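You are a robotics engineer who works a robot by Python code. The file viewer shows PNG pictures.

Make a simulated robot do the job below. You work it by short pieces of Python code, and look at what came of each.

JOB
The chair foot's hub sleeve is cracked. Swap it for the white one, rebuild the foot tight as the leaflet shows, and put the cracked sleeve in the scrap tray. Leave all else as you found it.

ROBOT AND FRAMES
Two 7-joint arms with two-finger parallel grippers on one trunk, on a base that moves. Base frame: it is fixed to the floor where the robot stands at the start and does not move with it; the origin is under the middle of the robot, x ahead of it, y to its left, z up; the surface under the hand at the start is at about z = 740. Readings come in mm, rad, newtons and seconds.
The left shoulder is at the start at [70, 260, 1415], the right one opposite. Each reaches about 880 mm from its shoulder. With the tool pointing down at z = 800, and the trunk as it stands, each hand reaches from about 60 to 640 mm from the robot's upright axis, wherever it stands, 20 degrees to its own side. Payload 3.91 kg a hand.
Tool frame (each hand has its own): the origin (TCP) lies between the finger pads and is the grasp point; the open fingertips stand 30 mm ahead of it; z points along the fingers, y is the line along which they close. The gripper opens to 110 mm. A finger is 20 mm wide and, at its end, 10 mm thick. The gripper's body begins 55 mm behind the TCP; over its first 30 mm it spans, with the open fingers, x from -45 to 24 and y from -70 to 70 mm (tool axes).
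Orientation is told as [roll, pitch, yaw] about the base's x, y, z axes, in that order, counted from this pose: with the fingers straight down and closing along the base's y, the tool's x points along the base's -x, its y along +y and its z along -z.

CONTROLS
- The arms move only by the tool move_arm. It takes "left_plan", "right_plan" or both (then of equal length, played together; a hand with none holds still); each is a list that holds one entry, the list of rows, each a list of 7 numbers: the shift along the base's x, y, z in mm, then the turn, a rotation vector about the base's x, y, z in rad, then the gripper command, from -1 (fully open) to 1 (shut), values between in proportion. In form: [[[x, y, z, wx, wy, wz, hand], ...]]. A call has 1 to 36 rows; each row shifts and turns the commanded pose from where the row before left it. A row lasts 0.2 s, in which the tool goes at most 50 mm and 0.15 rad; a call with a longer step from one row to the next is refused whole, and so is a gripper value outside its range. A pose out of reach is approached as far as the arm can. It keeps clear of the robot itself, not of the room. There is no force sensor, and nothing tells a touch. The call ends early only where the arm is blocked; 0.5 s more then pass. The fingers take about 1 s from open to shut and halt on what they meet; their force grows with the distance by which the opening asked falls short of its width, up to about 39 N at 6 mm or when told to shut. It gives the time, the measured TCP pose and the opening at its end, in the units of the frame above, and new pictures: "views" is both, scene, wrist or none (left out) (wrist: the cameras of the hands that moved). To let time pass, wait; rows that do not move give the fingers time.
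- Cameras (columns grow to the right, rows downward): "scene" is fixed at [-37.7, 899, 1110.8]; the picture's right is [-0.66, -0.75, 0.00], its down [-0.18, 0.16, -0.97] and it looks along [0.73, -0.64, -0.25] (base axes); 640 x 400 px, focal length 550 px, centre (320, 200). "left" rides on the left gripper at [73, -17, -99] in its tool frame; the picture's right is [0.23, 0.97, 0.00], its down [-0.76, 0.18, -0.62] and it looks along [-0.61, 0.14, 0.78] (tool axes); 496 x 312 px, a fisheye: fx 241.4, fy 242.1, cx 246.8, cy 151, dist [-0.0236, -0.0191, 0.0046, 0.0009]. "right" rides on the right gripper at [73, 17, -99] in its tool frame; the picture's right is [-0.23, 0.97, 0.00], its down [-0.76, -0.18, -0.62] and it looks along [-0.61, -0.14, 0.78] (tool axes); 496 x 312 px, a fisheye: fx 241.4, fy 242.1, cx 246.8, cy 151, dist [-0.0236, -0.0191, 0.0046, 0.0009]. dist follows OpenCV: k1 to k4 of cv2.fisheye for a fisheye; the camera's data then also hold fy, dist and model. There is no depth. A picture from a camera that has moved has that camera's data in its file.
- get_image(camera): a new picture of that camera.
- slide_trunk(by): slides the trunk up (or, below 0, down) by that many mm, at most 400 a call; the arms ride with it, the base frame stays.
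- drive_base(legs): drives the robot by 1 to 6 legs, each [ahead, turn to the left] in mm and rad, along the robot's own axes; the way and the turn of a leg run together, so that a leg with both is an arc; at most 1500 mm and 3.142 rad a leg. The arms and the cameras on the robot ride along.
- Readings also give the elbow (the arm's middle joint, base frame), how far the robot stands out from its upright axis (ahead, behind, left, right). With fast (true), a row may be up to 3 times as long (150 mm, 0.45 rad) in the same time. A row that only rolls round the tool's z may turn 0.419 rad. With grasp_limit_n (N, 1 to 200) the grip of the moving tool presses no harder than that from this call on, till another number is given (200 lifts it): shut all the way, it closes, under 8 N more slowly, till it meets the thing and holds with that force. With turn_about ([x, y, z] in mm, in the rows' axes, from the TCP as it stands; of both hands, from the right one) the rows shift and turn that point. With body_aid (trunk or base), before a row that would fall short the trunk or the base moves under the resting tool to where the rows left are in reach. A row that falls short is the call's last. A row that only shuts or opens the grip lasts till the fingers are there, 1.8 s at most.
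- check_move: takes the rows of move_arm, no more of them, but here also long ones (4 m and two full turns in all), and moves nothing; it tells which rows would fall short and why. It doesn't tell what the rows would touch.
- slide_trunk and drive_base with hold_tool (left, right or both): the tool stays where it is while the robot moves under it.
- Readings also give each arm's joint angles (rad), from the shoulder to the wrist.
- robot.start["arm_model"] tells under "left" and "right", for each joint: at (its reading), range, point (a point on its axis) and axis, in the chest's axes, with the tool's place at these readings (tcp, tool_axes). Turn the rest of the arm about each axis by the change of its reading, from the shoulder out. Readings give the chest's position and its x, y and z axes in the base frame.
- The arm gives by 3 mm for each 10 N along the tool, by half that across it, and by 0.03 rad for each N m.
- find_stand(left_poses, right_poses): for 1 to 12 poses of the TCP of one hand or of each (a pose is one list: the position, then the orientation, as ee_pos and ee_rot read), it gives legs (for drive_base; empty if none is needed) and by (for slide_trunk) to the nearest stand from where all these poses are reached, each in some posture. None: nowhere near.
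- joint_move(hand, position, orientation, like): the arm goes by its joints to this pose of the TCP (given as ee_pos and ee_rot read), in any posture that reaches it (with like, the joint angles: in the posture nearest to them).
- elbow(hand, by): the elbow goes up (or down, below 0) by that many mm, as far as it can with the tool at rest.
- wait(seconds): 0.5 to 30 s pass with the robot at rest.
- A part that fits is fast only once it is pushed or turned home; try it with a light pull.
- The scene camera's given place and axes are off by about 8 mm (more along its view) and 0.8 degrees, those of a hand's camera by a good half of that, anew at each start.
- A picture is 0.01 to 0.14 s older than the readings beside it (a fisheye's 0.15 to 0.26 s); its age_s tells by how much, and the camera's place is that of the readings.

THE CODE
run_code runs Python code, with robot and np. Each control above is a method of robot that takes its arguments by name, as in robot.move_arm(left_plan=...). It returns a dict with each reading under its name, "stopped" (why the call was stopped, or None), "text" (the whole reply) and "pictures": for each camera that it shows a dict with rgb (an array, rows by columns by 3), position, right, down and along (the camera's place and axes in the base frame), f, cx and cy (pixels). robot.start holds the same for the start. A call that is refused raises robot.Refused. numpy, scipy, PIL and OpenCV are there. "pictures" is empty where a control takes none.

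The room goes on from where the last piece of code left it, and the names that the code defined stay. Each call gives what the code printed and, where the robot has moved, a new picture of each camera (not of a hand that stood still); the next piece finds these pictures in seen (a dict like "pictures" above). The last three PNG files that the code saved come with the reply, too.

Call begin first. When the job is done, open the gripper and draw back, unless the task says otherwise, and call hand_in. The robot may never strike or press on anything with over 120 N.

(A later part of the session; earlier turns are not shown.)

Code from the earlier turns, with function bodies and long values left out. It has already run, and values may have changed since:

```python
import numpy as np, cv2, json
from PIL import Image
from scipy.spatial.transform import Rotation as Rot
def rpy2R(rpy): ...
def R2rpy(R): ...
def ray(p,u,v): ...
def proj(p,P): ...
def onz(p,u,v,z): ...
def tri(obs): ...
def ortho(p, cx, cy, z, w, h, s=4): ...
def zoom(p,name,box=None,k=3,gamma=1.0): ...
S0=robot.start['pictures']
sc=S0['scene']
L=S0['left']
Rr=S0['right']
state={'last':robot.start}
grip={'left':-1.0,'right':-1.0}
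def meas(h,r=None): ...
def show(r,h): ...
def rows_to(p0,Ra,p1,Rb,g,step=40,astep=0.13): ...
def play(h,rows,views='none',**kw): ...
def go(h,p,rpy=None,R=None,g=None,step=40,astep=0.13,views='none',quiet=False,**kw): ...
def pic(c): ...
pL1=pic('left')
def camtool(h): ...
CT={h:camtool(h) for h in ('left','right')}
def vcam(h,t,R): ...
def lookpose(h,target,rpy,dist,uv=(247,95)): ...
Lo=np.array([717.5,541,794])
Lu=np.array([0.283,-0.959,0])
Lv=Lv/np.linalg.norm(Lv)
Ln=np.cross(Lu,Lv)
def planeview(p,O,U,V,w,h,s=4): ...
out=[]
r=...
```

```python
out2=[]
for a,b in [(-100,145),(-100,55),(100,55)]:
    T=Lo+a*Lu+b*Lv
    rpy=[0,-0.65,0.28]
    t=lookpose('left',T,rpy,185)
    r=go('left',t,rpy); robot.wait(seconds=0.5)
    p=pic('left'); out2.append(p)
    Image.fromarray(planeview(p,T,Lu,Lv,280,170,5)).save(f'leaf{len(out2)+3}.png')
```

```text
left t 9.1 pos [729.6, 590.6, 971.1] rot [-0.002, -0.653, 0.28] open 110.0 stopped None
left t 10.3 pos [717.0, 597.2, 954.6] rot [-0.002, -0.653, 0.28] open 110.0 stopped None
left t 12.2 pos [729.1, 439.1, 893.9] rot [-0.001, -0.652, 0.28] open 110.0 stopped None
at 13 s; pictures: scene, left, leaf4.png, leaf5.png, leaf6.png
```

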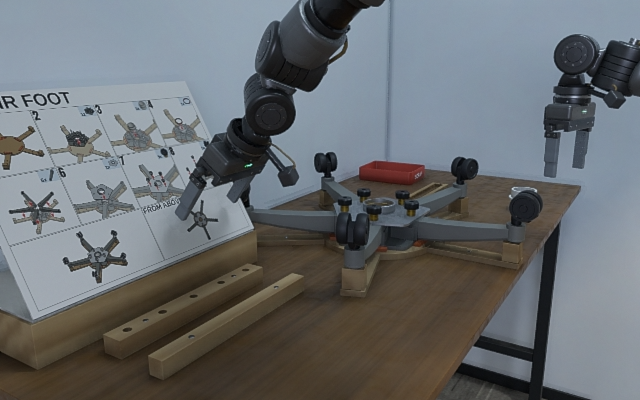

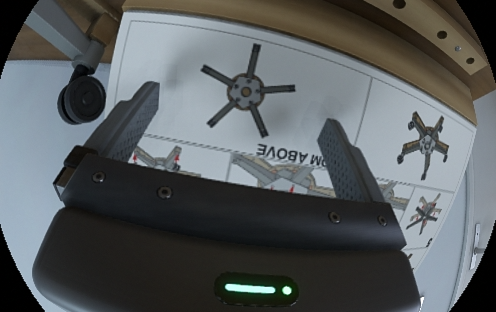

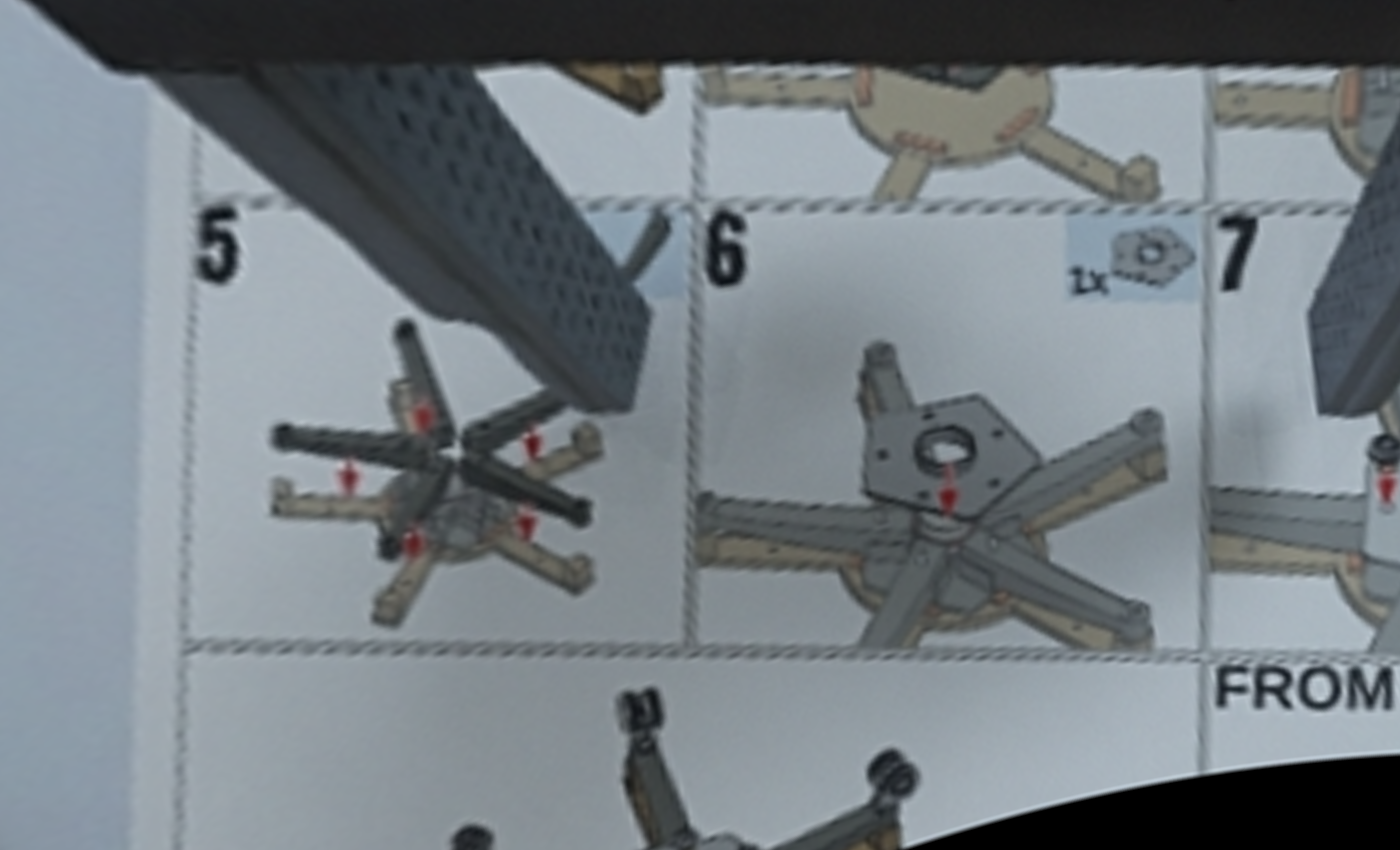

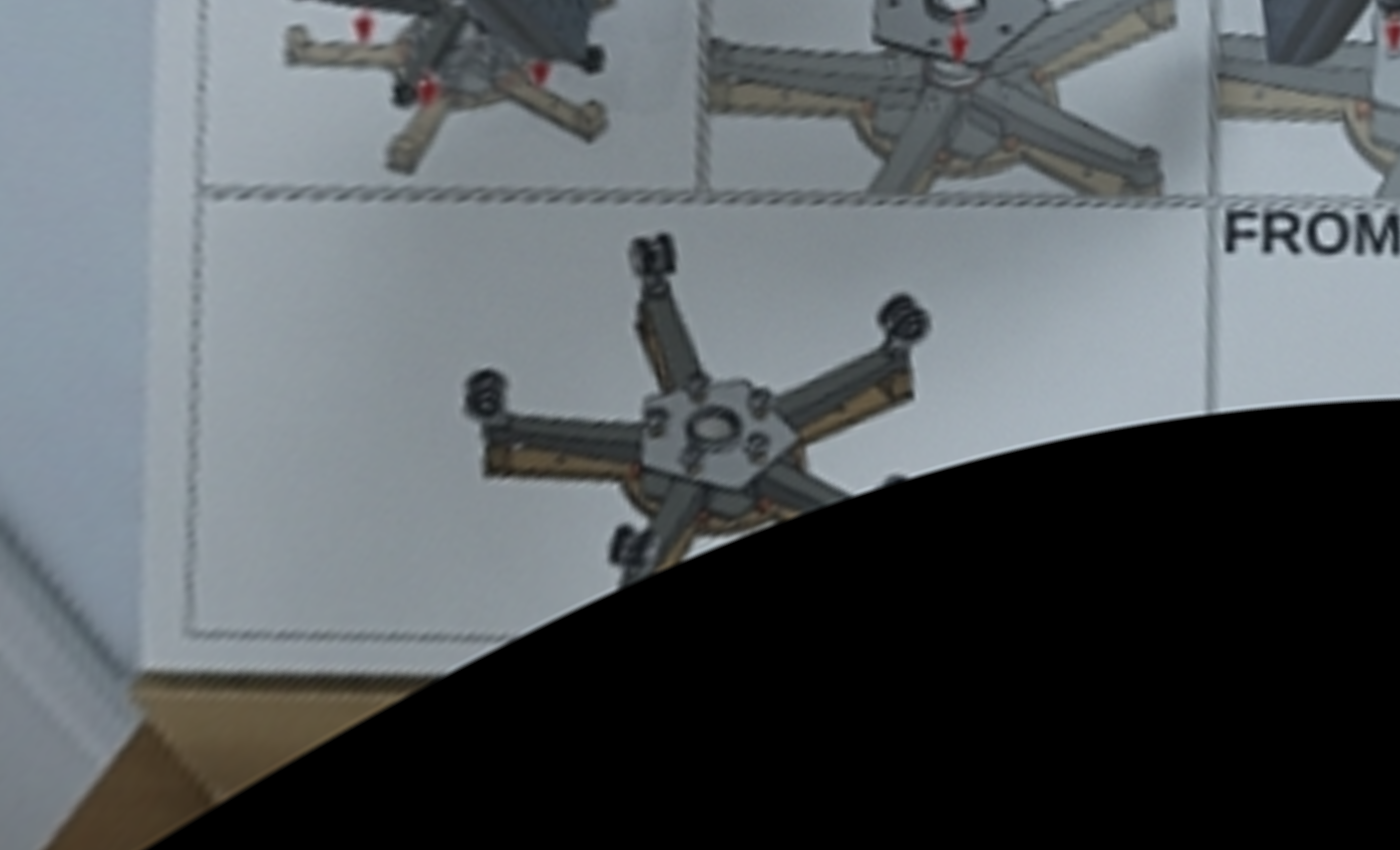

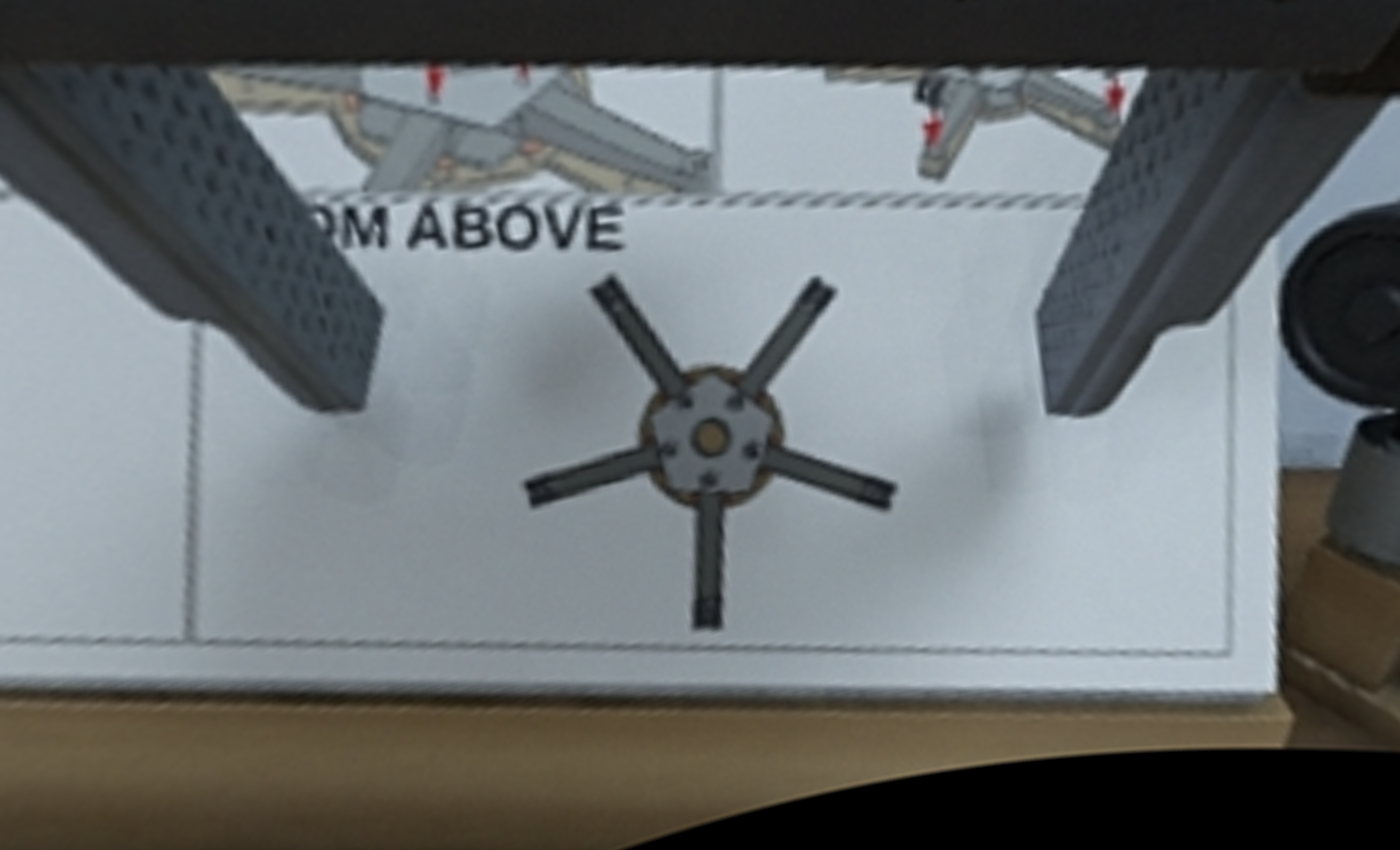

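```python
def go(h,p,rpy=None,R=None,g=None,step=40,astep=0.13,views='none',quiet=False,tol=3,**kw):
    p0,Ra=meas(h)
    if g is not None: grip[h]=g
    Rb=R if R is not None else (rpy2R(rpy) if rpy is not None else Ra)
    r=play(h,rows_to(p0,Ra,p,Rb,grip[h],step,astep),views,**kw)
    if not quiet: show(r,h)
    p1,Rc=meas(h); e=np.linalg.norm(p1-np.array(p)); ea=np.linalg.norm(Rot.from_matrix(Rc@Rb.T).as_rotvec())
    r['ok']=(e<=tol and ea<0.03 and not r['stopped'])
    if not r['ok']: print('OFF by',round(e,1),round(ea,3),'\n',r['text'])
    return r
r=go('left',[640,420,1020],[0,-0.3,0.2])
r=go('left',[640,120,1020],[0,0,0.0])
robot.wait(seconds=0.5)
pH1=pic('left');zoom(pH1,'h1.png')
print(r['text'])
```

```text
left t 14.0 pos [638.8, 421.9, 1017.6] rot [-0.001, -0.299, 0.201] open 110.0 stopped None
OFF by 3.3 0.002 
 time: 14.0
left_ee_pos: [638.8, 421.9, 1017.6]
left_ee_rot: [-0.001, -0.299, 0.201]
left_opening: 110.0
left_joint angles: [1.499, 0.717, -2.021, 1.246, -0.864, -0.106, 2.337]
left_elbow: [369.7, 487.5, 1380.8]
right_ee_pos: [429.9, -156.1, 918.4]
right_ee_rot: [0.001, 0.001, 0.0]
right_opening: 109.8
right_joint angles: [0.103, -0.021, -0.297, 1.778, 0.033, -1.883, 0.265]
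right_elbow: [137.2, -244.3, 1043.9]
left joints allow a turn about the tool's z of: [5.585, -0.873]
trunk travel left (down, up): [-925.0, 15.0]
robot x, y, heading: [4.3, 0.8, 0.004]
stands out: [670.0, 284.0, 567.0, 323.0]
chest position: [0.6, 1.4, 1415.5]
chest axes: [[1.0, 0.0, 0.0], [0.0, 1.0, -0.0005], [0.0, 0.0005, 1.0]]
left t 16.1 pos [642.4, 122.2, 1021.5] rot [0.0, 0.005, 0.004] open 110.0 stopped None
OFF by 3.6 0.006 
 time: 16.1
left_ee_pos: [642.4, 122.2, 1021.5]
left_ee_rot: [0.0, 0.005, 0.004]
left_opening: 110.0
left_joint angles: [1.461, -0.017, -2.028, 0.721, -1.183, 0.262, 2.389]
left_elbow: [444.5, 229.4, 1365.6]
right_ee_pos: [428.3, -155.1, 918.0]
right_ee_rot: [0.001, 0.001, 0.0]
right_opening: 109.8
right_joint angles: [0.101, -0.021, -0.297, 1.772, 0.033, -1.873, 0.265]
right_elbow: [138.4, -243.8, 1042.8]
left joints allow a turn about the tool's z of: [5.76, -1.047]
trunk travel left (down, up): [-925.0, 15.0]
robot x, y, heading: [4.3, 0.8, 0.004]
stands out: [698.0, 284.0, 327.0, 323.0]
chest position: [0.2, 0.5, 1418.6]
chest axes: [[1.0, 0.0, -0.0001], [0.0, 1.0, -0.001], [0.0001, 0.001, 1.0]]
time: 16.1
left_ee_pos: [642.4, 122.2, 1021.5]
left_ee_rot: [0.0, 0.005, 0.004]
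left_opening: 110.0
left_joint angles: [1.461, -0.017, -2.028, 0.721, -1.183, 0.262, 2.389]
left_elbow: [444.5, 229.4, 1365.6]
right_ee_pos: [428.3, -155.1, 918.0]
right_ee_rot: [0.001, 0.001, 0.0]
right_opening: 109.8
right_joint angles: [0.101, -0.021, -0.297, 1.772, 0.033, -1.873, 0.265]
right_elbow: [138.4, -243.8, 1042.8]
left joints allow a turn about the tool's z of: [5.76, -1.047]
trunk travel left (down, up): [-925.0, 15.0]
robot x, y, heading: [4.3, 0.8, 0.004]
stands out: [698.0, 284.0, 327.0, 323.0]
chest position: [0.2, 0.5, 1418.6]
chest axes: [[1.0, 0.0, -0.0001], [0.0, 1.0, -0.001], [0.0001, 0.001, 1.0]]
at 17 s; pictures: scene, left, h1.png
```

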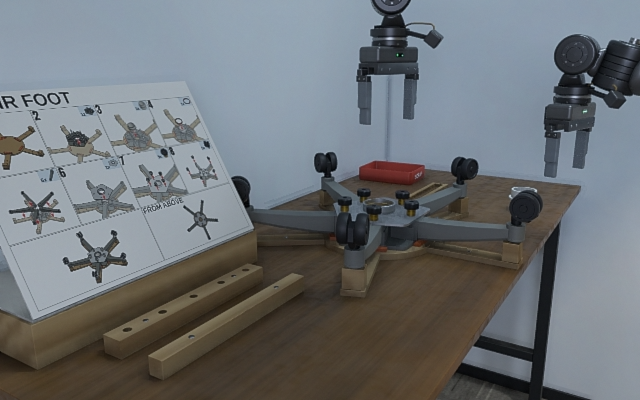

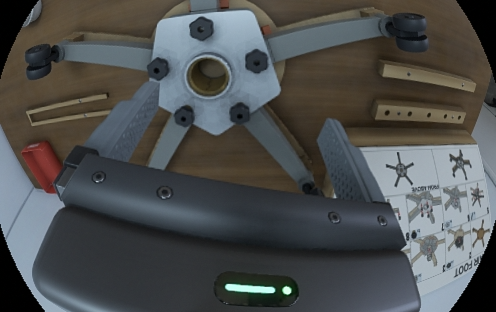

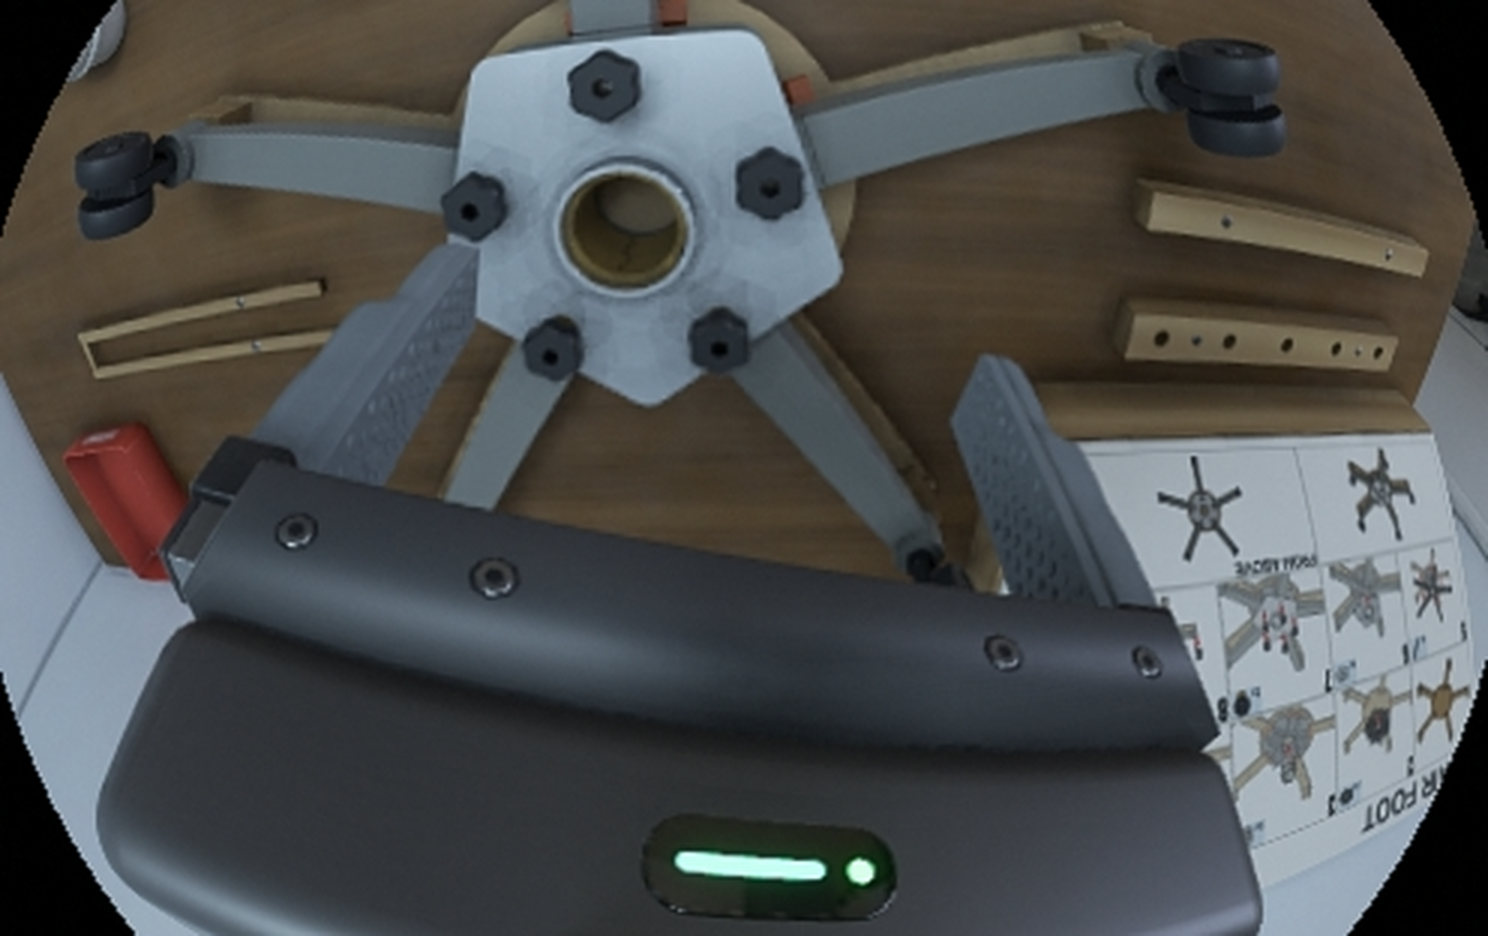

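```python
r=robot.wait(seconds=0.5);state['last']=r;show(r,'left')
r=go('right',[400,-200,1000],[0,0.75,0.0],tol=6)
r=robot.wait(seconds=0.5);state['last']=r;show(r,'right')
pB=pic('right');zoom(pB,'b1.png')
for uv in [(250,72),(330,38),(170,120),(58,200)]: print(onz(Rr,*uv,740))
```

```text
left t 17.1 pos [643.1, 120.3, 1021.2] rot [0.0, 0.004, 0.004] open 110.0 stopped None
right t 17.4 pos [429.5, -156.6, 917.7] rot [0.001, 0.001, 0.0] open 109.8 stopped None
OFF by 97.6 0.749 
 time: 17.4
left_ee_pos: [643.7, 119.2, 1021.1]
left_ee_rot: [0.0, 0.004, 0.004]
left_opening: 110.0
left_joint angles: [1.461, -0.016, -2.026, 0.723, -1.182, 0.26, 2.389]
left_elbow: [444.5, 229.4, 1365.6]
right_ee_pos: [429.5, -156.6, 917.7]
right_ee_rot: [0.001, 0.001, 0.0]
right_opening: 109.8
right_joint angles: [0.101, -0.021, -0.297, 1.772, 0.033, -1.874, 0.265]
right_elbow: [138.4, -243.8, 1042.8]
right hand out of reach, approached as far as the arm can: row 1 (row 1: the arm would meet the robot's body; short by 16.0 mm and 0.122 rad)
right joints allow a turn about the tool's z of: [3.316, 0.0]
trunk travel left (down, up): [-925.0, 15.0]
robot x, y, heading: [4.3, 0.8, 0.004]
stands out: [698.0, 284.0, 326.0, 323.0]
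chest position: [-0.4, -0.1, 1419.5]
chest axes: [[1.0, 0.0, -0.0002], [0.0, 1.0, -0.0002], [0.0002, 0.0002, 1.0]]
right t 17.9 pos [429.5, -156.7, 917.7] rot [0.001, 0.001, 0.0] open 109.8 stopped None
[ 454.  -157.6  740. ]
[427.9 -54.9 740. ]
[ 493.5 -279.8  740. ]
[ 615.9 -686.2  740. ]
at 18 s; pictures: scene, b1.png
```

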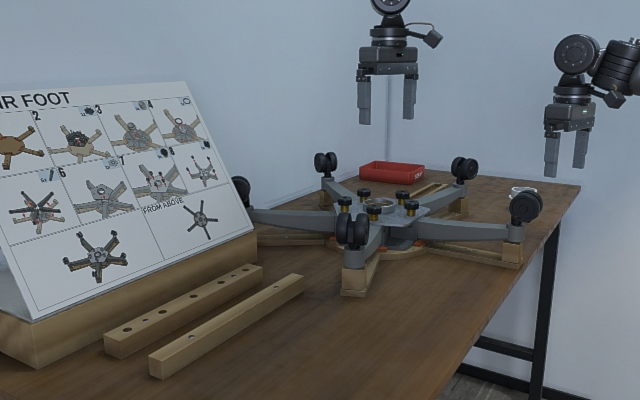

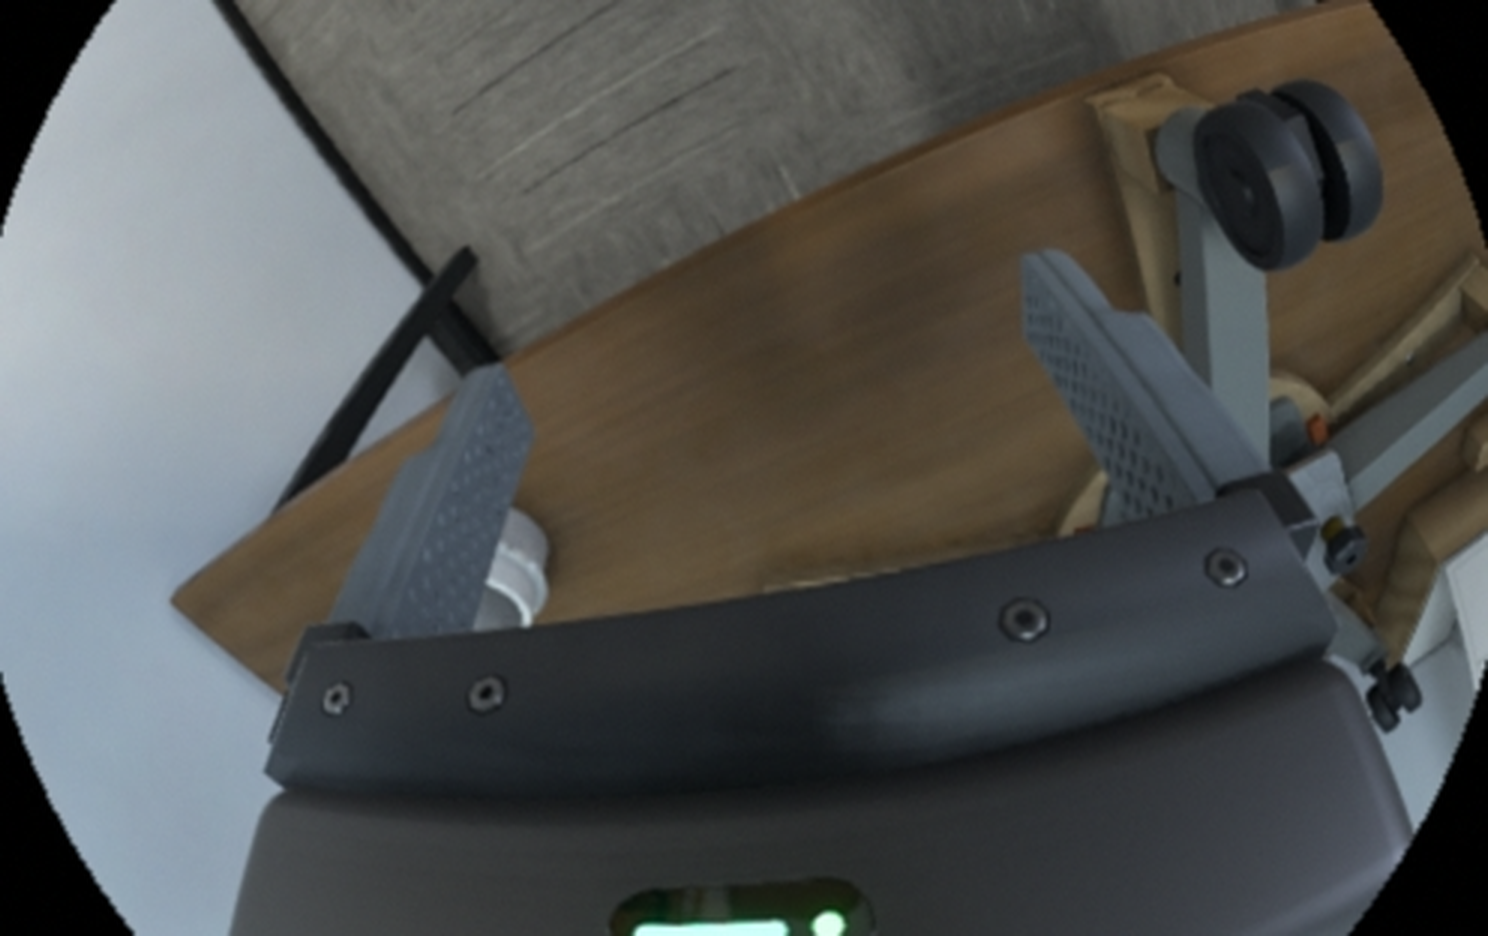

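```python
r=go('right',[430,-220,980],[0,0,0],tol=6)
r=robot.elbow(hand='right',by=280);state['last']=r;print(r['text'])
```

```text
right t 19.1 pos [429.1, -171.9, 932.1] rot [0.002, 0.001, 0.0] open 109.8 stopped None
OFF by 67.9 0.002 
 time: 19.1
left_ee_pos: [643.5, 118.7, 1021.2]
left_ee_rot: [0.0, 0.005, 0.004]
left_opening: 110.0
left_joint angles: [1.468, -0.012, -2.023, 0.733, -1.187, 0.258, 2.393]
left_elbow: [444.0, 225.4, 1362.7]
right_ee_pos: [429.1, -171.9, 932.1]
right_ee_rot: [0.002, 0.001, 0.0]
right_opening: 109.8
right_joint angles: [0.087, -0.138, -0.047, 1.822, -0.375, -1.939, 0.41]
right_elbow: [134.5, -206.4, 1045.8]
right hand out of reach, approached as far as the arm can: row 1 (row 1: the arm would meet the robot's body; short by 10.0 mm and 0.0 rad)
right joints allow a turn about the tool's z of: [2.967, 0.0]
trunk travel left (down, up): [-925.0, 15.0]
robot x, y, heading: [4.3, 0.8, 0.004]
stands out: [698.0, 284.0, 326.0, 325.0]
chest position: [0.5, -0.1, 1415.4]
chest axes: [[1.0, 0.0, -0.0001], [0.0, 1.0, 0.0003], [0.0001, -0.0003, 1.0]]
time: 19.6
left_ee_pos: [643.6, 118.8, 1021.1]
left_ee_rot: [0.0, 0.005, 0.004]
left_opening: 110.0
left_joint angles: [1.468, -0.012, -2.023, 0.733, -1.187, 0.258, 2.393]
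left_elbow: [444.0, 225.4, 1362.7]
right_ee_pos: [429.3, -171.8, 932.0]
right_ee_rot: [0.001, 0.001, 0.0]
right_opening: 109.8
right_joint angles: [0.089, -0.138, -0.049, 1.82, -0.374, -1.939, 0.412]
right_elbow: [134.7, -204.3, 1041.9]
right hand out of reach, approached as far as the arm can: row 1
trunk travel left (down, up): [-925.0, 15.0]
robot x, y, heading: [4.3, 0.8, 0.004]
stands out: [698.0, 284.0, 326.0, 324.0]
chest position: [0.6, 0.1, 1415.5]
chest axes: [[1.0, 0.0, -0.0002], [0.0, 1.0, 0.0001], [0.0002, -0.0001, 1.0]]
at 20 s; pictures: scene, right
```

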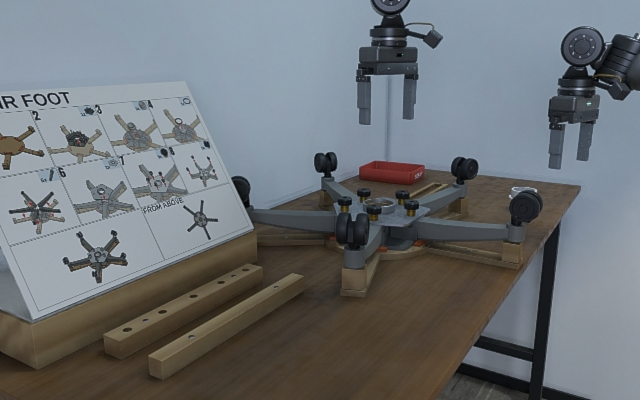

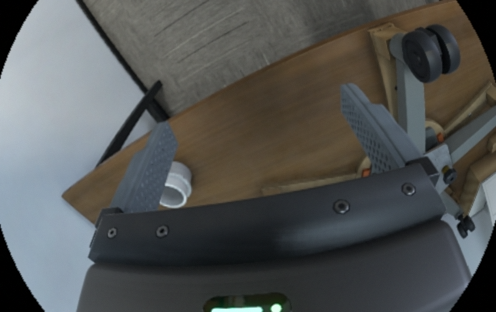

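```python
AM=robot.start['arm_model']
def fk(h,q):
    m=AM[h];R=np.eye(3);t=np.zeros(3);pts=[];axs=[]
    for i in range(7):
        a=np.array(m['axis'][i]);a/=np.linalg.norm(a);p=np.array(m['point'][i])
        pts.append(R@p+t);axs.append(R@a)
        Ri=Rot.from_rotvec(a*(q[i]-m['at'][i])).as_matrix()
        t=t+R@(p-Ri@p);R=R@Ri
    return R@np.array(m['tcp'])+t,R@np.array(m['tool_axes']).T,pts,axs
from scipy.optimize import least_squares
def ik(h,p,R,q0,w=0.5):
    rg=np.array(AM[h]['range'])
    def f(q):
        t,Rq,_,_=fk(h,q); return np.r_[t-p,300*Rot.from_matrix(Rq@R.T).as_rotvec(),w*(q-q0)]
    s=least_squares(f,np.clip(q0,rg[:,0]+1e-3,rg[:,1]-1e-3),bounds=(rg[:,0],rg[:,1]))
    return s.x,np.linalg.norm(s.fun[:6])
np.set_printoptions(precision=2,suppress=True,linewidth=160)
qL=np.array(robot.start['left_joint angles'])
print(fk('left',state['last']['left_joint angles'])[0]+state['last']['chest position'])
print(fk('left',qL)[:2])
for sg in ([1,1,-1,1,-1,1,-1],[1,1,1,1,1,1,1],[1,1,-1,1,1,1,1],[1,1,1,1,-1,1,-1]):
    t,R,pts,_=fk('right',qL*np.array(sg));print(sg,t,R2rpy(R),pts[3])
r=go('right',[470,-380,1000],[0,-0.5,0],tol=6)
print(r['right_joint angles'],r['right_elbow'])
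```

```text
[ 643.23  120.53 1021.29]
(array([ 554.7 ,  355.61, -389.48]), array([[-1.,  0.,  0.],
       [ 0.,  1., -0.],
       [-0., -0., -1.]]))
[1, 1, -1, 1, -1, 1, -1] [ 171.87 -823.55 -261.63] [-0.33 -0.26 -1.33] [ 323.99 -530.77  -79.85]
[1, 1, 1, 1, 1, 1, 1] [ 554.67 -355.85 -389.65] [ 0. -0.  0.] [ 361.96 -484.34  -92.65]
[1, 1, -1, 1, 1, 1, 1] [ 385.71 -762.22  210.79] [ 2.58  0.14 -1.52] [ 323.99 -530.77  -79.85]
[1, 1, 1, 1, -1, 1, -1] [ 668.07 -417.17  116.36] [-2.89  0.44  0.06] [ 361.96 -484.34  -92.65]
right t 19.9 pos [429.3, -171.7, 932.0] rot [0.001, 0.001, 0.0] open 109.8 stopped None
OFF by 222.9 0.501 
 time: 19.9
left_ee_pos: [643.6, 119.0, 1021.1]
left_ee_rot: [0.0, 0.004, 0.004]
left_opening: 110.0
left_joint angles: [1.468, -0.012, -2.023, 0.733, -1.187, 0.258, 2.393]
left_elbow: [444.0, 225.4, 1362.7]
right_ee_pos: [429.3, -171.7, 932.0]
right_ee_rot: [0.001, 0.001, 0.0]
right_opening: 109.8
right_joint angles: [0.089, -0.136, -0.049, 1.82, -0.374, -1.939, 0.412]
right_elbow: [134.7, -204.3, 1041.9]
right hand out of reach, approached as far as the arm can: row 1 (row 1: the arm would meet the robot's body; short by 38.0 mm and 0.087 rad)
right joints allow a turn about the tool's z of: [2.967, 0.0]
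trunk travel left (down, up): [-925.0, 15.0]
robot x, y, heading: [4.3, 0.8, 0.004]
stands out: [698.0, 284.0, 326.0, 324.0]
chest position: [0.6, 0.3, 1415.5]
chest axes: [[1.0, 0.0, -0.0002], [0.0, 1.0, 0.0], [0.0002, 0.0, 1.0]]
[0.089, -0.136, -0.049, 1.82, -0.374, -1.939, 0.412] [134.7, -204.3, 1041.9]
at 20 s; pictures: scene
```

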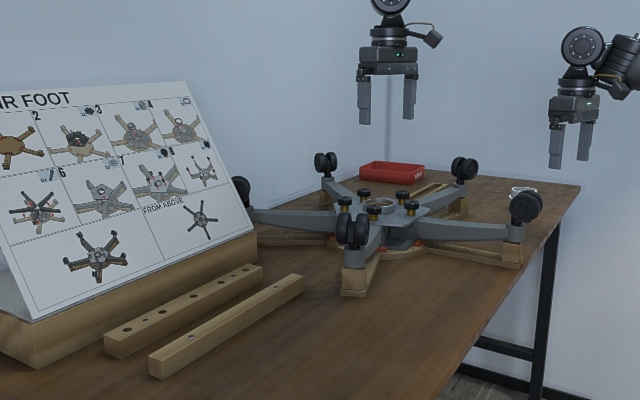

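```python
ch=np.array(state['last']['chest position']);q0=np.array(state['last']['right_joint angles'])
tgt=np.array([480,-380,1030.])
q1,e=ik('right',tgt-ch,rpy2R([0,0,0]),np.array([1.0,0.8,-1.2,1.5,-1.2,-0.4,2.0]));print(q1,e)
for s in np.linspace(0,1,11):
    t,R,pts,_=fk('right',q0+(q1-q0)*s);print(t+ch,R2rpy(R),pts[3]+ch)
for rows in ([[0,0,0,0,-0.4,0,-1]],[[40,-40,0,0,-0.4,0,-1]],[[0,0,0,0,0,-0.5,-1]],[[0,0,0,0,0,0.5,-1]]):
    print(robot.check_move(right_plan=[rows])['text'])
```

```text
[ 1.2   0.9  -1.41  1.72 -1.47 -0.24  2.35] 0.0013291274792072657
[ 429.78 -170.76  932.13] [-0. -0.  0.] [ 134.56 -207.15 1045.14]
[ 500.73 -161.9   968.89] [-0.06 -0.28  0.05] [ 175.35 -242.17 1051.15]
[ 552.51 -144.84 1006.36] [-0.09 -0.5   0.14] [ 214.07 -277.46 1064.59]
[ 584.42 -126.15 1035.86] [-0.1  -0.67  0.24] [ 249.27 -312.81 1084.89]
[ 599.08 -113.79 1052.01] [-0.09 -0.75  0.35] [ 279.64 -347.98 1111.24]
[ 600.63 -115.26 1053.99] [-0.07 -0.76  0.43] [ 304.02 -382.7  1142.62]
[ 592.82 -135.77 1045.35] [-0.03 -0.69  0.46] [ 321.48 -416.7  1177.78]
[ 577.59 -176.86 1032.48] [ 0.02 -0.57  0.44] [ 331.29 -449.65 1215.29]
[ 554.74 -235.91 1022.42] [ 0.05 -0.39  0.35] [ 333.05 -481.21 1253.63]
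[ 522.71 -306.55 1020.7 ] [ 0.05 -0.2   0.21] [ 326.64 -511.01 1291.16]
[ 480. -380. 1030.] [ 0. -0.  0.] [ 312.3  -538.65 1326.23]
every row is in reach
every row is in reach
every row is in reach
right hand would fall short: row 1 (row 1: the arm would meet the robot's body; short by 0.0 mm and 0.489 rad; another posture of the arm reaches the last pose; with body_aid the robot looks for a place from which the rows are in reach)
at 20 s; pictures: scene
```

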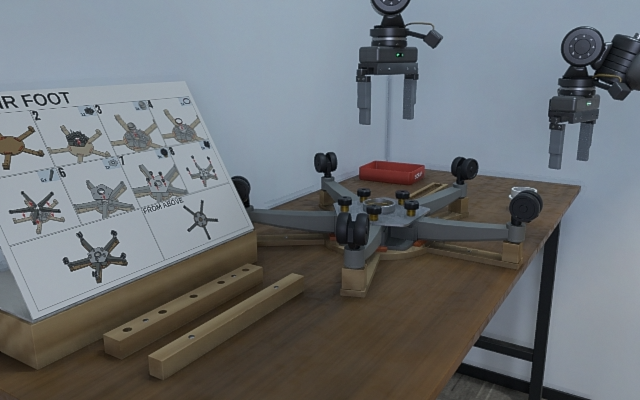

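```python
r=go('left',[520,330,1030],[0,0,0],tol=6)
r=robot.joint_move(hand='right',position=[480,-380,1030],orientation=[0,0,0],like=[float(x) for x in q1]);state['last']=r;print(r['text'])
r=go('right',[400,-330,1030],[0,0.7,0.0],tol=6)
r=robot.wait(seconds=0.5);state['last']=r
pB=pic('right');zoom(pB,'b1.png')
```

```text
left t 22.5 pos [519.0, 329.9, 1031.2] rot [0.0, 0.001, -0.004] open 110.0 stopped None
time: 25.6
left_ee_pos: [520.3, 329.9, 1031.0]
left_ee_rot: [0.002, 0.001, -0.004]
left_opening: 110.0
left_joint angles: [1.541, 0.714, -1.979, 1.646, -1.147, -0.054, 2.492]
left_elbow: [376.3, 484.5, 1395.7]
right_ee_pos: [480.5, -379.8, 1030.1]
right_ee_rot: [0.006, 0.0, -0.004]
right_opening: 109.8
right_joint angles: [1.271, 0.911, -1.538, 1.724, -1.391, -0.209, 2.365]
right_elbow: [313.4, -541.4, 1342.7]
trunk travel left (down, up): [-925.0, 15.0]
robot x, y, heading: [4.3, 0.8, 0.004]
stands out: [580.0, 284.0, 567.0, 611.0]
chest position: [1.4, -0.4, 1416.3]
chest axes: [[1.0, 0.0, -0.0003], [0.0, 1.0, 0.0], [0.0003, 0.0, 1.0]]
right t 27.4 pos [400.7, -330.0, 1029.5] rot [-0.005, 0.695, 0.003] open 109.8 stopped None
at 28 s; pictures: scene, right, left, b1.png
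```

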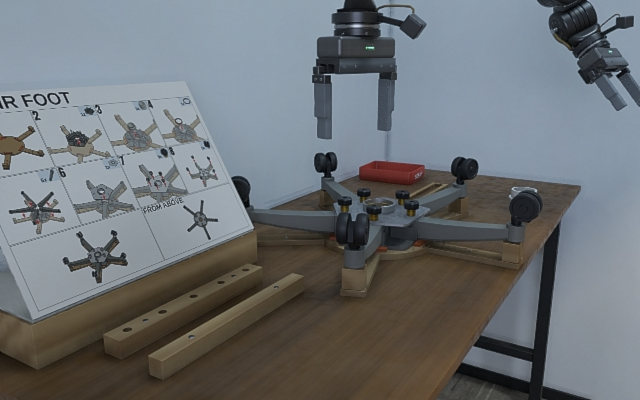

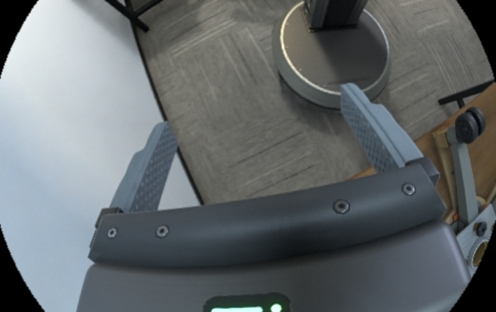

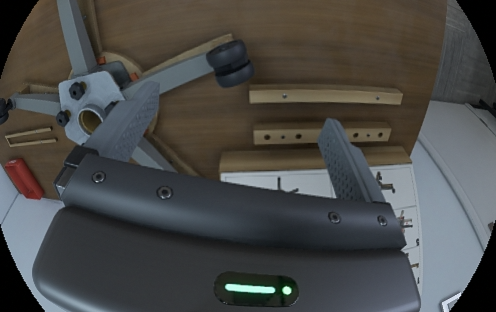

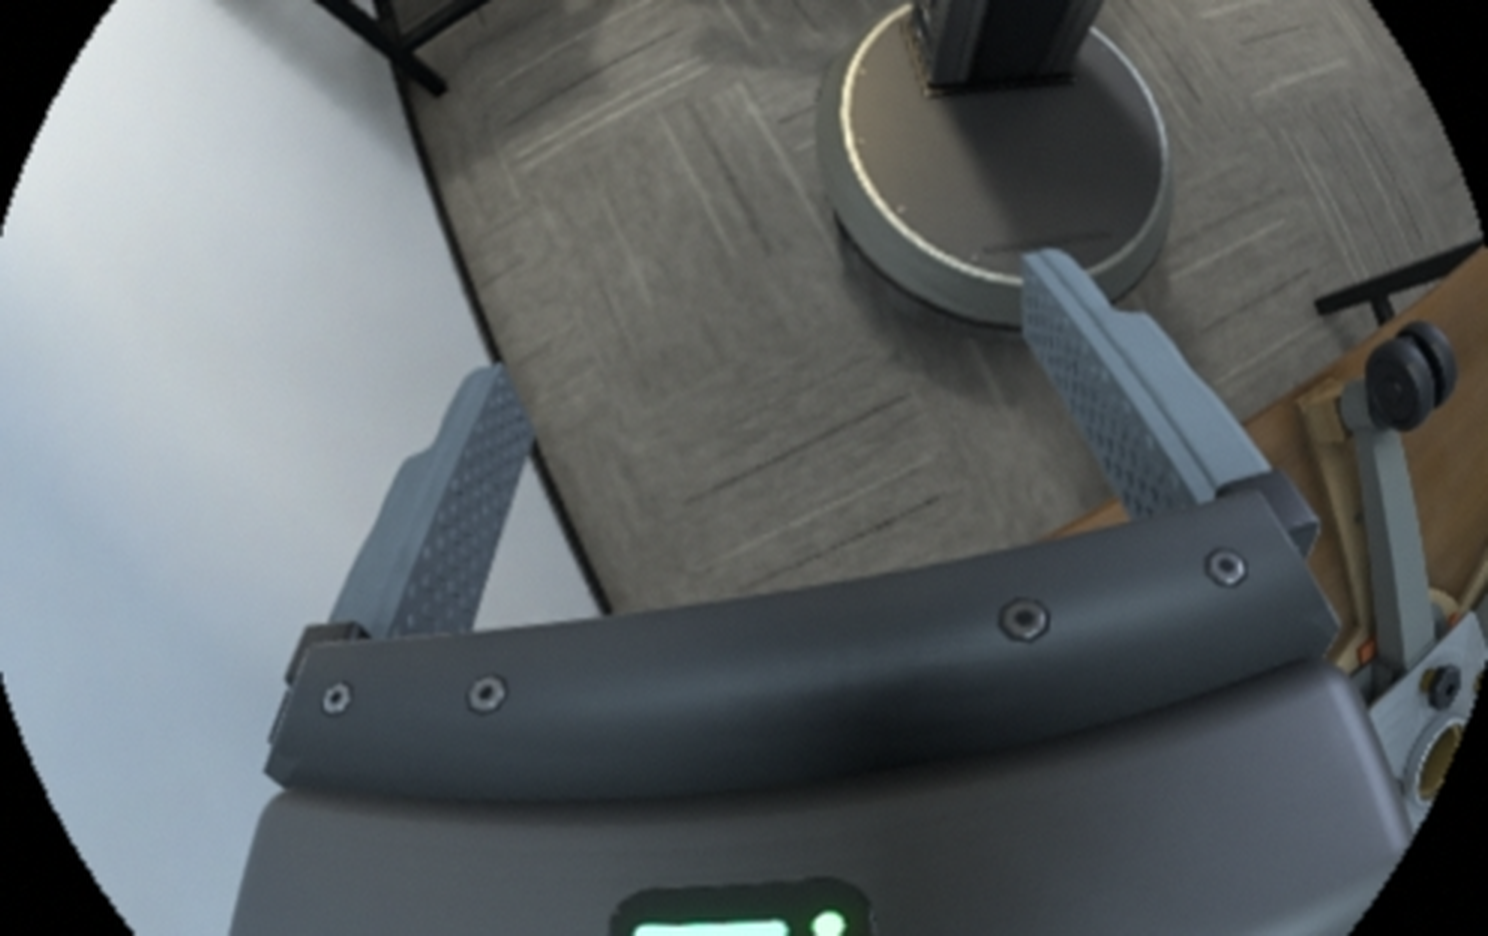

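```python
r=go('right',[430,-300,1030],[0,0,0.0],tol=6)
r=go('left',[430,300,1030],[0,0,0.0],tol=6)
r=robot.drive_base(legs=[[0,-0.155],[213,0],[0,0.44]]);state['last']=r;print(r['text'])
```

```text
right t 29.5 pos [429.7, -300.1, 1030.2] rot [-0.002, 0.002, 0.006] open 109.8 stopped None
left t 31.2 pos [428.9, 299.9, 1029.5] rot [0.002, 0.001, -0.004] open 110.0 stopped None
time: 35.3
left_ee_pos: [535.7, 378.8, 1029.7]
left_ee_rot: [0.002, 0.001, 0.296]
left_opening: 110.0
left_joint angles: [1.51, 0.771, -1.967, 2.021, -1.192, -0.223, 2.791]
left_elbow: [407.3, 553.9, 1384.7]
right_ee_pos: [705.8, -198.2, 1029.7]
right_ee_rot: [-0.002, 0.003, 0.295]
right_opening: 109.8
right_joint angles: [1.546, 0.764, -2.018, 2.025, -1.157, -0.211, 2.786]
right_elbow: [700.7, -411.1, 1396.2]
trunk travel left (down, up): [-925.0, 15.0]
robot x, y, heading: [205.2, -34.7, 0.289]
stands out: [504.0, 284.0, 580.0, 578.0]
chest position: [209.5, -31.8, 1415.4]
chest axes: [[0.9582, 0.2863, -0.0002], [-0.2863, 0.9582, -0.0006], [0.0, 0.0007, 1.0]]
at 35 s; pictures: scene, right, left
```

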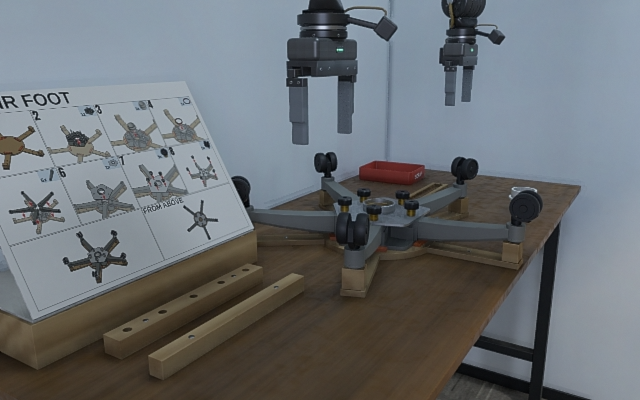

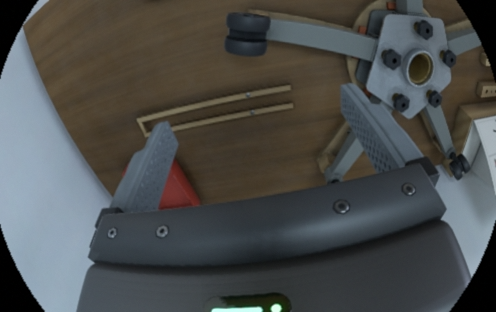

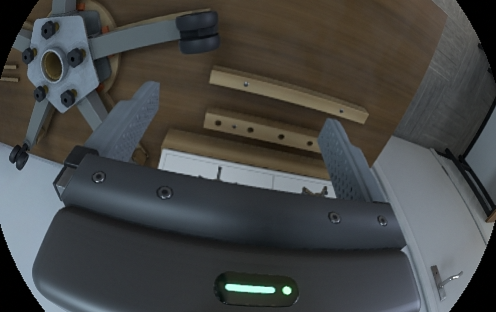

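```python
YAW=0.289
def settle(t=0.5):
    r=robot.wait(seconds=t);state['last']=r;return r
def snap(h,t=0.6):
    settle(t); r=robot.get_image(camera=h); p=r['pictures'][h]
    rr=r if (h+'_ee_pos') in r else state['last']
    p['tcp']=np.array(rr[h+'_ee_pos'],float);p['R']=rpy2R(rr[h+'_ee_rot']);p['hand']=h;p['open']=rr[h+'_opening'];p['q']=rr[h+'_joint angles']
    return p
def spin(h,ang,dz=0,astep=0.4,g=None,**kw):
    # turn about the tool's own axis (ang>0: counter-clockwise from above)
    if g is not None: grip[h]=g
    n=max(1,int(np.ceil(abs(ang)/astep)))
    return play(h,[[0,0,dz/n,0,0,ang/n,grip[h]]]*n,**kw)
r=go('right',[620,-330,1030],[0,0,YAW],tol=6)
r=go('left',[672,106,1000],[0,0,YAW],tol=6)
r=go('left',[672,106,935],[0,0,YAW],tol=6)
print(r['text'])
CL=[snap('left')]
print(robot.get_image(camera='left').keys())
zoom(CL[0],'c0.png')
print(robot.check_move(left_plan=[[[0,0,0,0,0,-1.2,-1]]*4])['text'])
```

```text
right t 36.7 pos [619.0, -331.0, 1032.1] rot [0.002, -0.003, 0.286] open 109.8 stopped None
left t 38.9 pos [671.8, 105.6, 998.8] rot [-0.002, 0.005, 0.287] open 110.0 stopped None
left t 39.7 pos [673.7, 107.3, 935.0] rot [0.0, -0.005, 0.287] open 110.0 stopped None
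time: 39.7
left_ee_pos: [673.7, 107.3, 935.0]
left_ee_rot: [0.0, -0.005, 0.287]
left_opening: 110.0
left_joint angles: [1.258, -0.056, -1.876, 1.223, -1.197, -0.202, 2.859]
left_elbow: [555.3, 289.1, 1292.6]
right_ee_pos: [620.1, -331.2, 1032.1]
right_ee_rot: [0.002, -0.001, 0.284]
right_opening: 109.8
right_joint angles: [1.541, 1.203, -2.107, 2.318, -1.141, -0.379, 2.611]
right_elbow: [603.5, -544.6, 1394.4]
left joints allow a turn about the tool's z of: [6.283, -0.349]
trunk travel left (down, up): [-925.0, 15.0]
robot x, y, heading: [205.2, -34.7, 0.289]
stands out: [554.0, 284.0, 323.0, 678.0]
chest position: [209.7, -31.6, 1415.4]
chest axes: [[0.9582, 0.2861, -0.0002], [-0.2861, 0.9582, -0.0003], [0.0001, 0.0003, 1.0]]
dict_keys(['stopped', 'text', 'taken', 'pictures'])
every row is in reach
at 40 s; pictures: scene, right, left, c0.png
```

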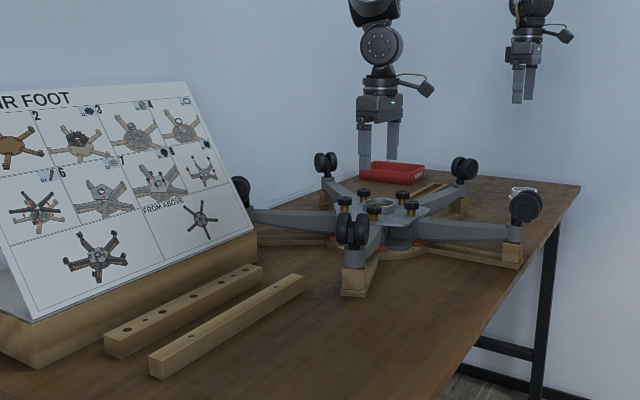

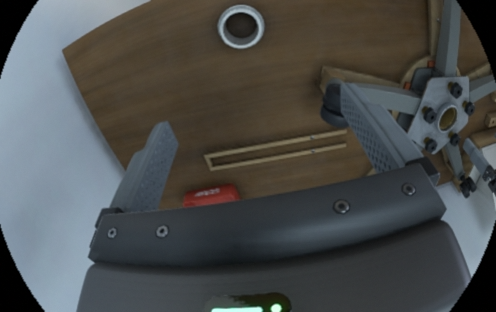

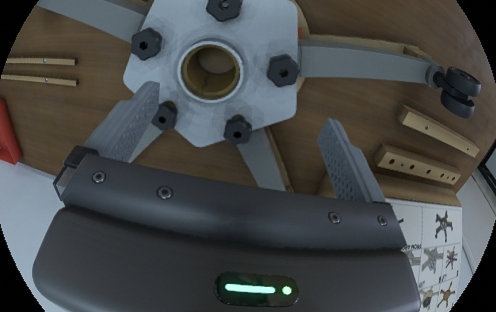

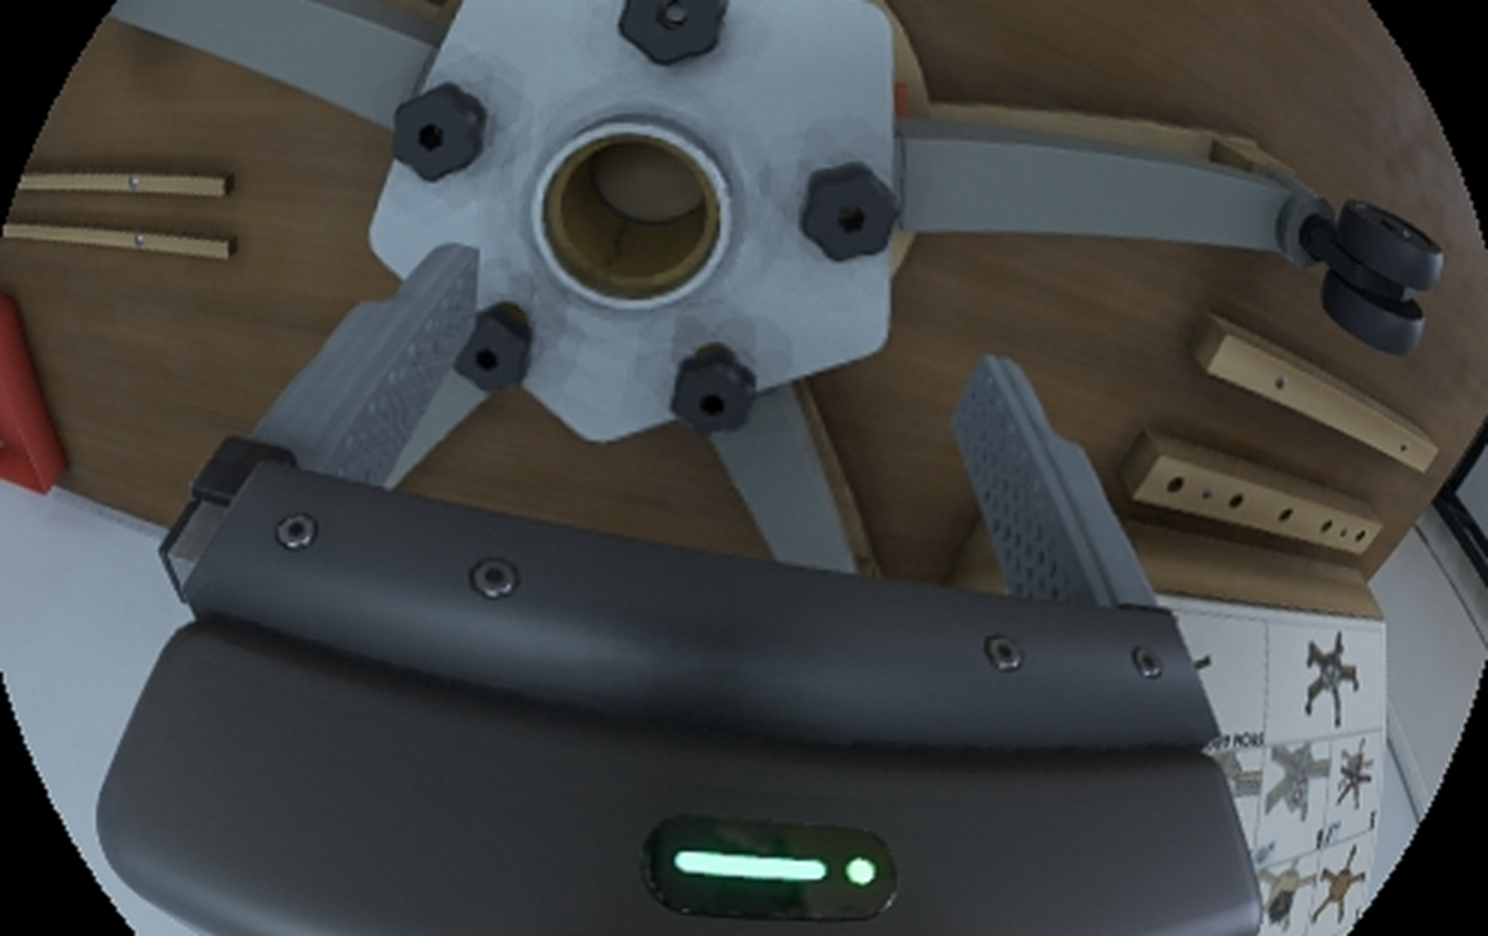

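```python
for i in range(4):
    r=spin('left',-1.25);p=snap('left');CL.append(p);show(state['last'],'left');print(p['q'],state['last']['chest position'])
def sheet(ps,name,k=2,cols=3,box=(0,0,496,220),marks=None):
    ims=[]
    for i,p in enumerate(ps):
        im=cv2.resize(np.ascontiguousarray(p['rgb'][box[1]:box[3],box[0]:box[2]]),None,fx=k,fy=k,interpolation=cv2.INTER_CUBIC)
        if marks is not None:
            for u,v in marks[i]:
                cv2.drawMarker(im,(int(round((u-box[0]+.5)*k-.5)),int(round((v-box[1]+.5)*k-.5))),(255,0,0),cv2.MARKER_CROSS,7,1)
        ims.append(im)
    while len(ims)%cols: ims.append(ims[0]*0)
    Image.fromarray(np.vstack([np.hstack(ims[i:i+cols]) for i in range(0,len(ims),cols)])).save(name)
sheet(CL,'cl.png',k=2,cols=2)
for p in CL: print(p['R'].T@(p['position']-p['tcp']), (p['R'].T@p['along'])*1000)
```

```text
left t 42.1 pos [672.6, 106.7, 935.5] rot [-0.001, -0.005, -0.959] open 110.0 stopped None
[1.395, -0.112, -2.149, 1.295, -0.984, -0.026, 1.773] [209.5, -32.9, 1413.7]
left t 43.9 pos [672.2, 106.0, 935.2] rot [0.0, -0.006, -2.206] open 110.0 stopped None
[1.4, -0.119, -2.164, 1.288, -0.976, -0.007, 0.531] [209.5, -32.7, 1414.1]
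left t 45.7 pos [671.7, 106.6, 935.9] rot [-0.003, -0.008, 2.822] open 110.0 stopped None
[1.421, -0.136, -2.199, 1.297, -0.953, 0.012, -0.696] [209.2, -33.6, 1412.6]
left t 47.5 pos [672.0, 106.5, 935.4] rot [-0.004, -0.007, 1.577] open 110.0 stopped None
[1.414, -0.131, -2.187, 1.3, -0.963, -0.007, -1.946] [210.5, -32.2, 1412.1]
[  74.36  -16.93 -100.06] [-607.26  140.86  781.91]
[ 74.02 -16.47 -99.85] [-606.34  142.26  782.4 ]
[ 74.36 -17.98 -99.65] [-606.41  141.23  782.45]
[ 73.66 -17.56 -98.34] [-605.63  140.8   783.25]
[ 73.42 -17.84 -99.15] [-607.41  141.23  781.71]
at 47 s; pictures: scene, left, cl.png
```

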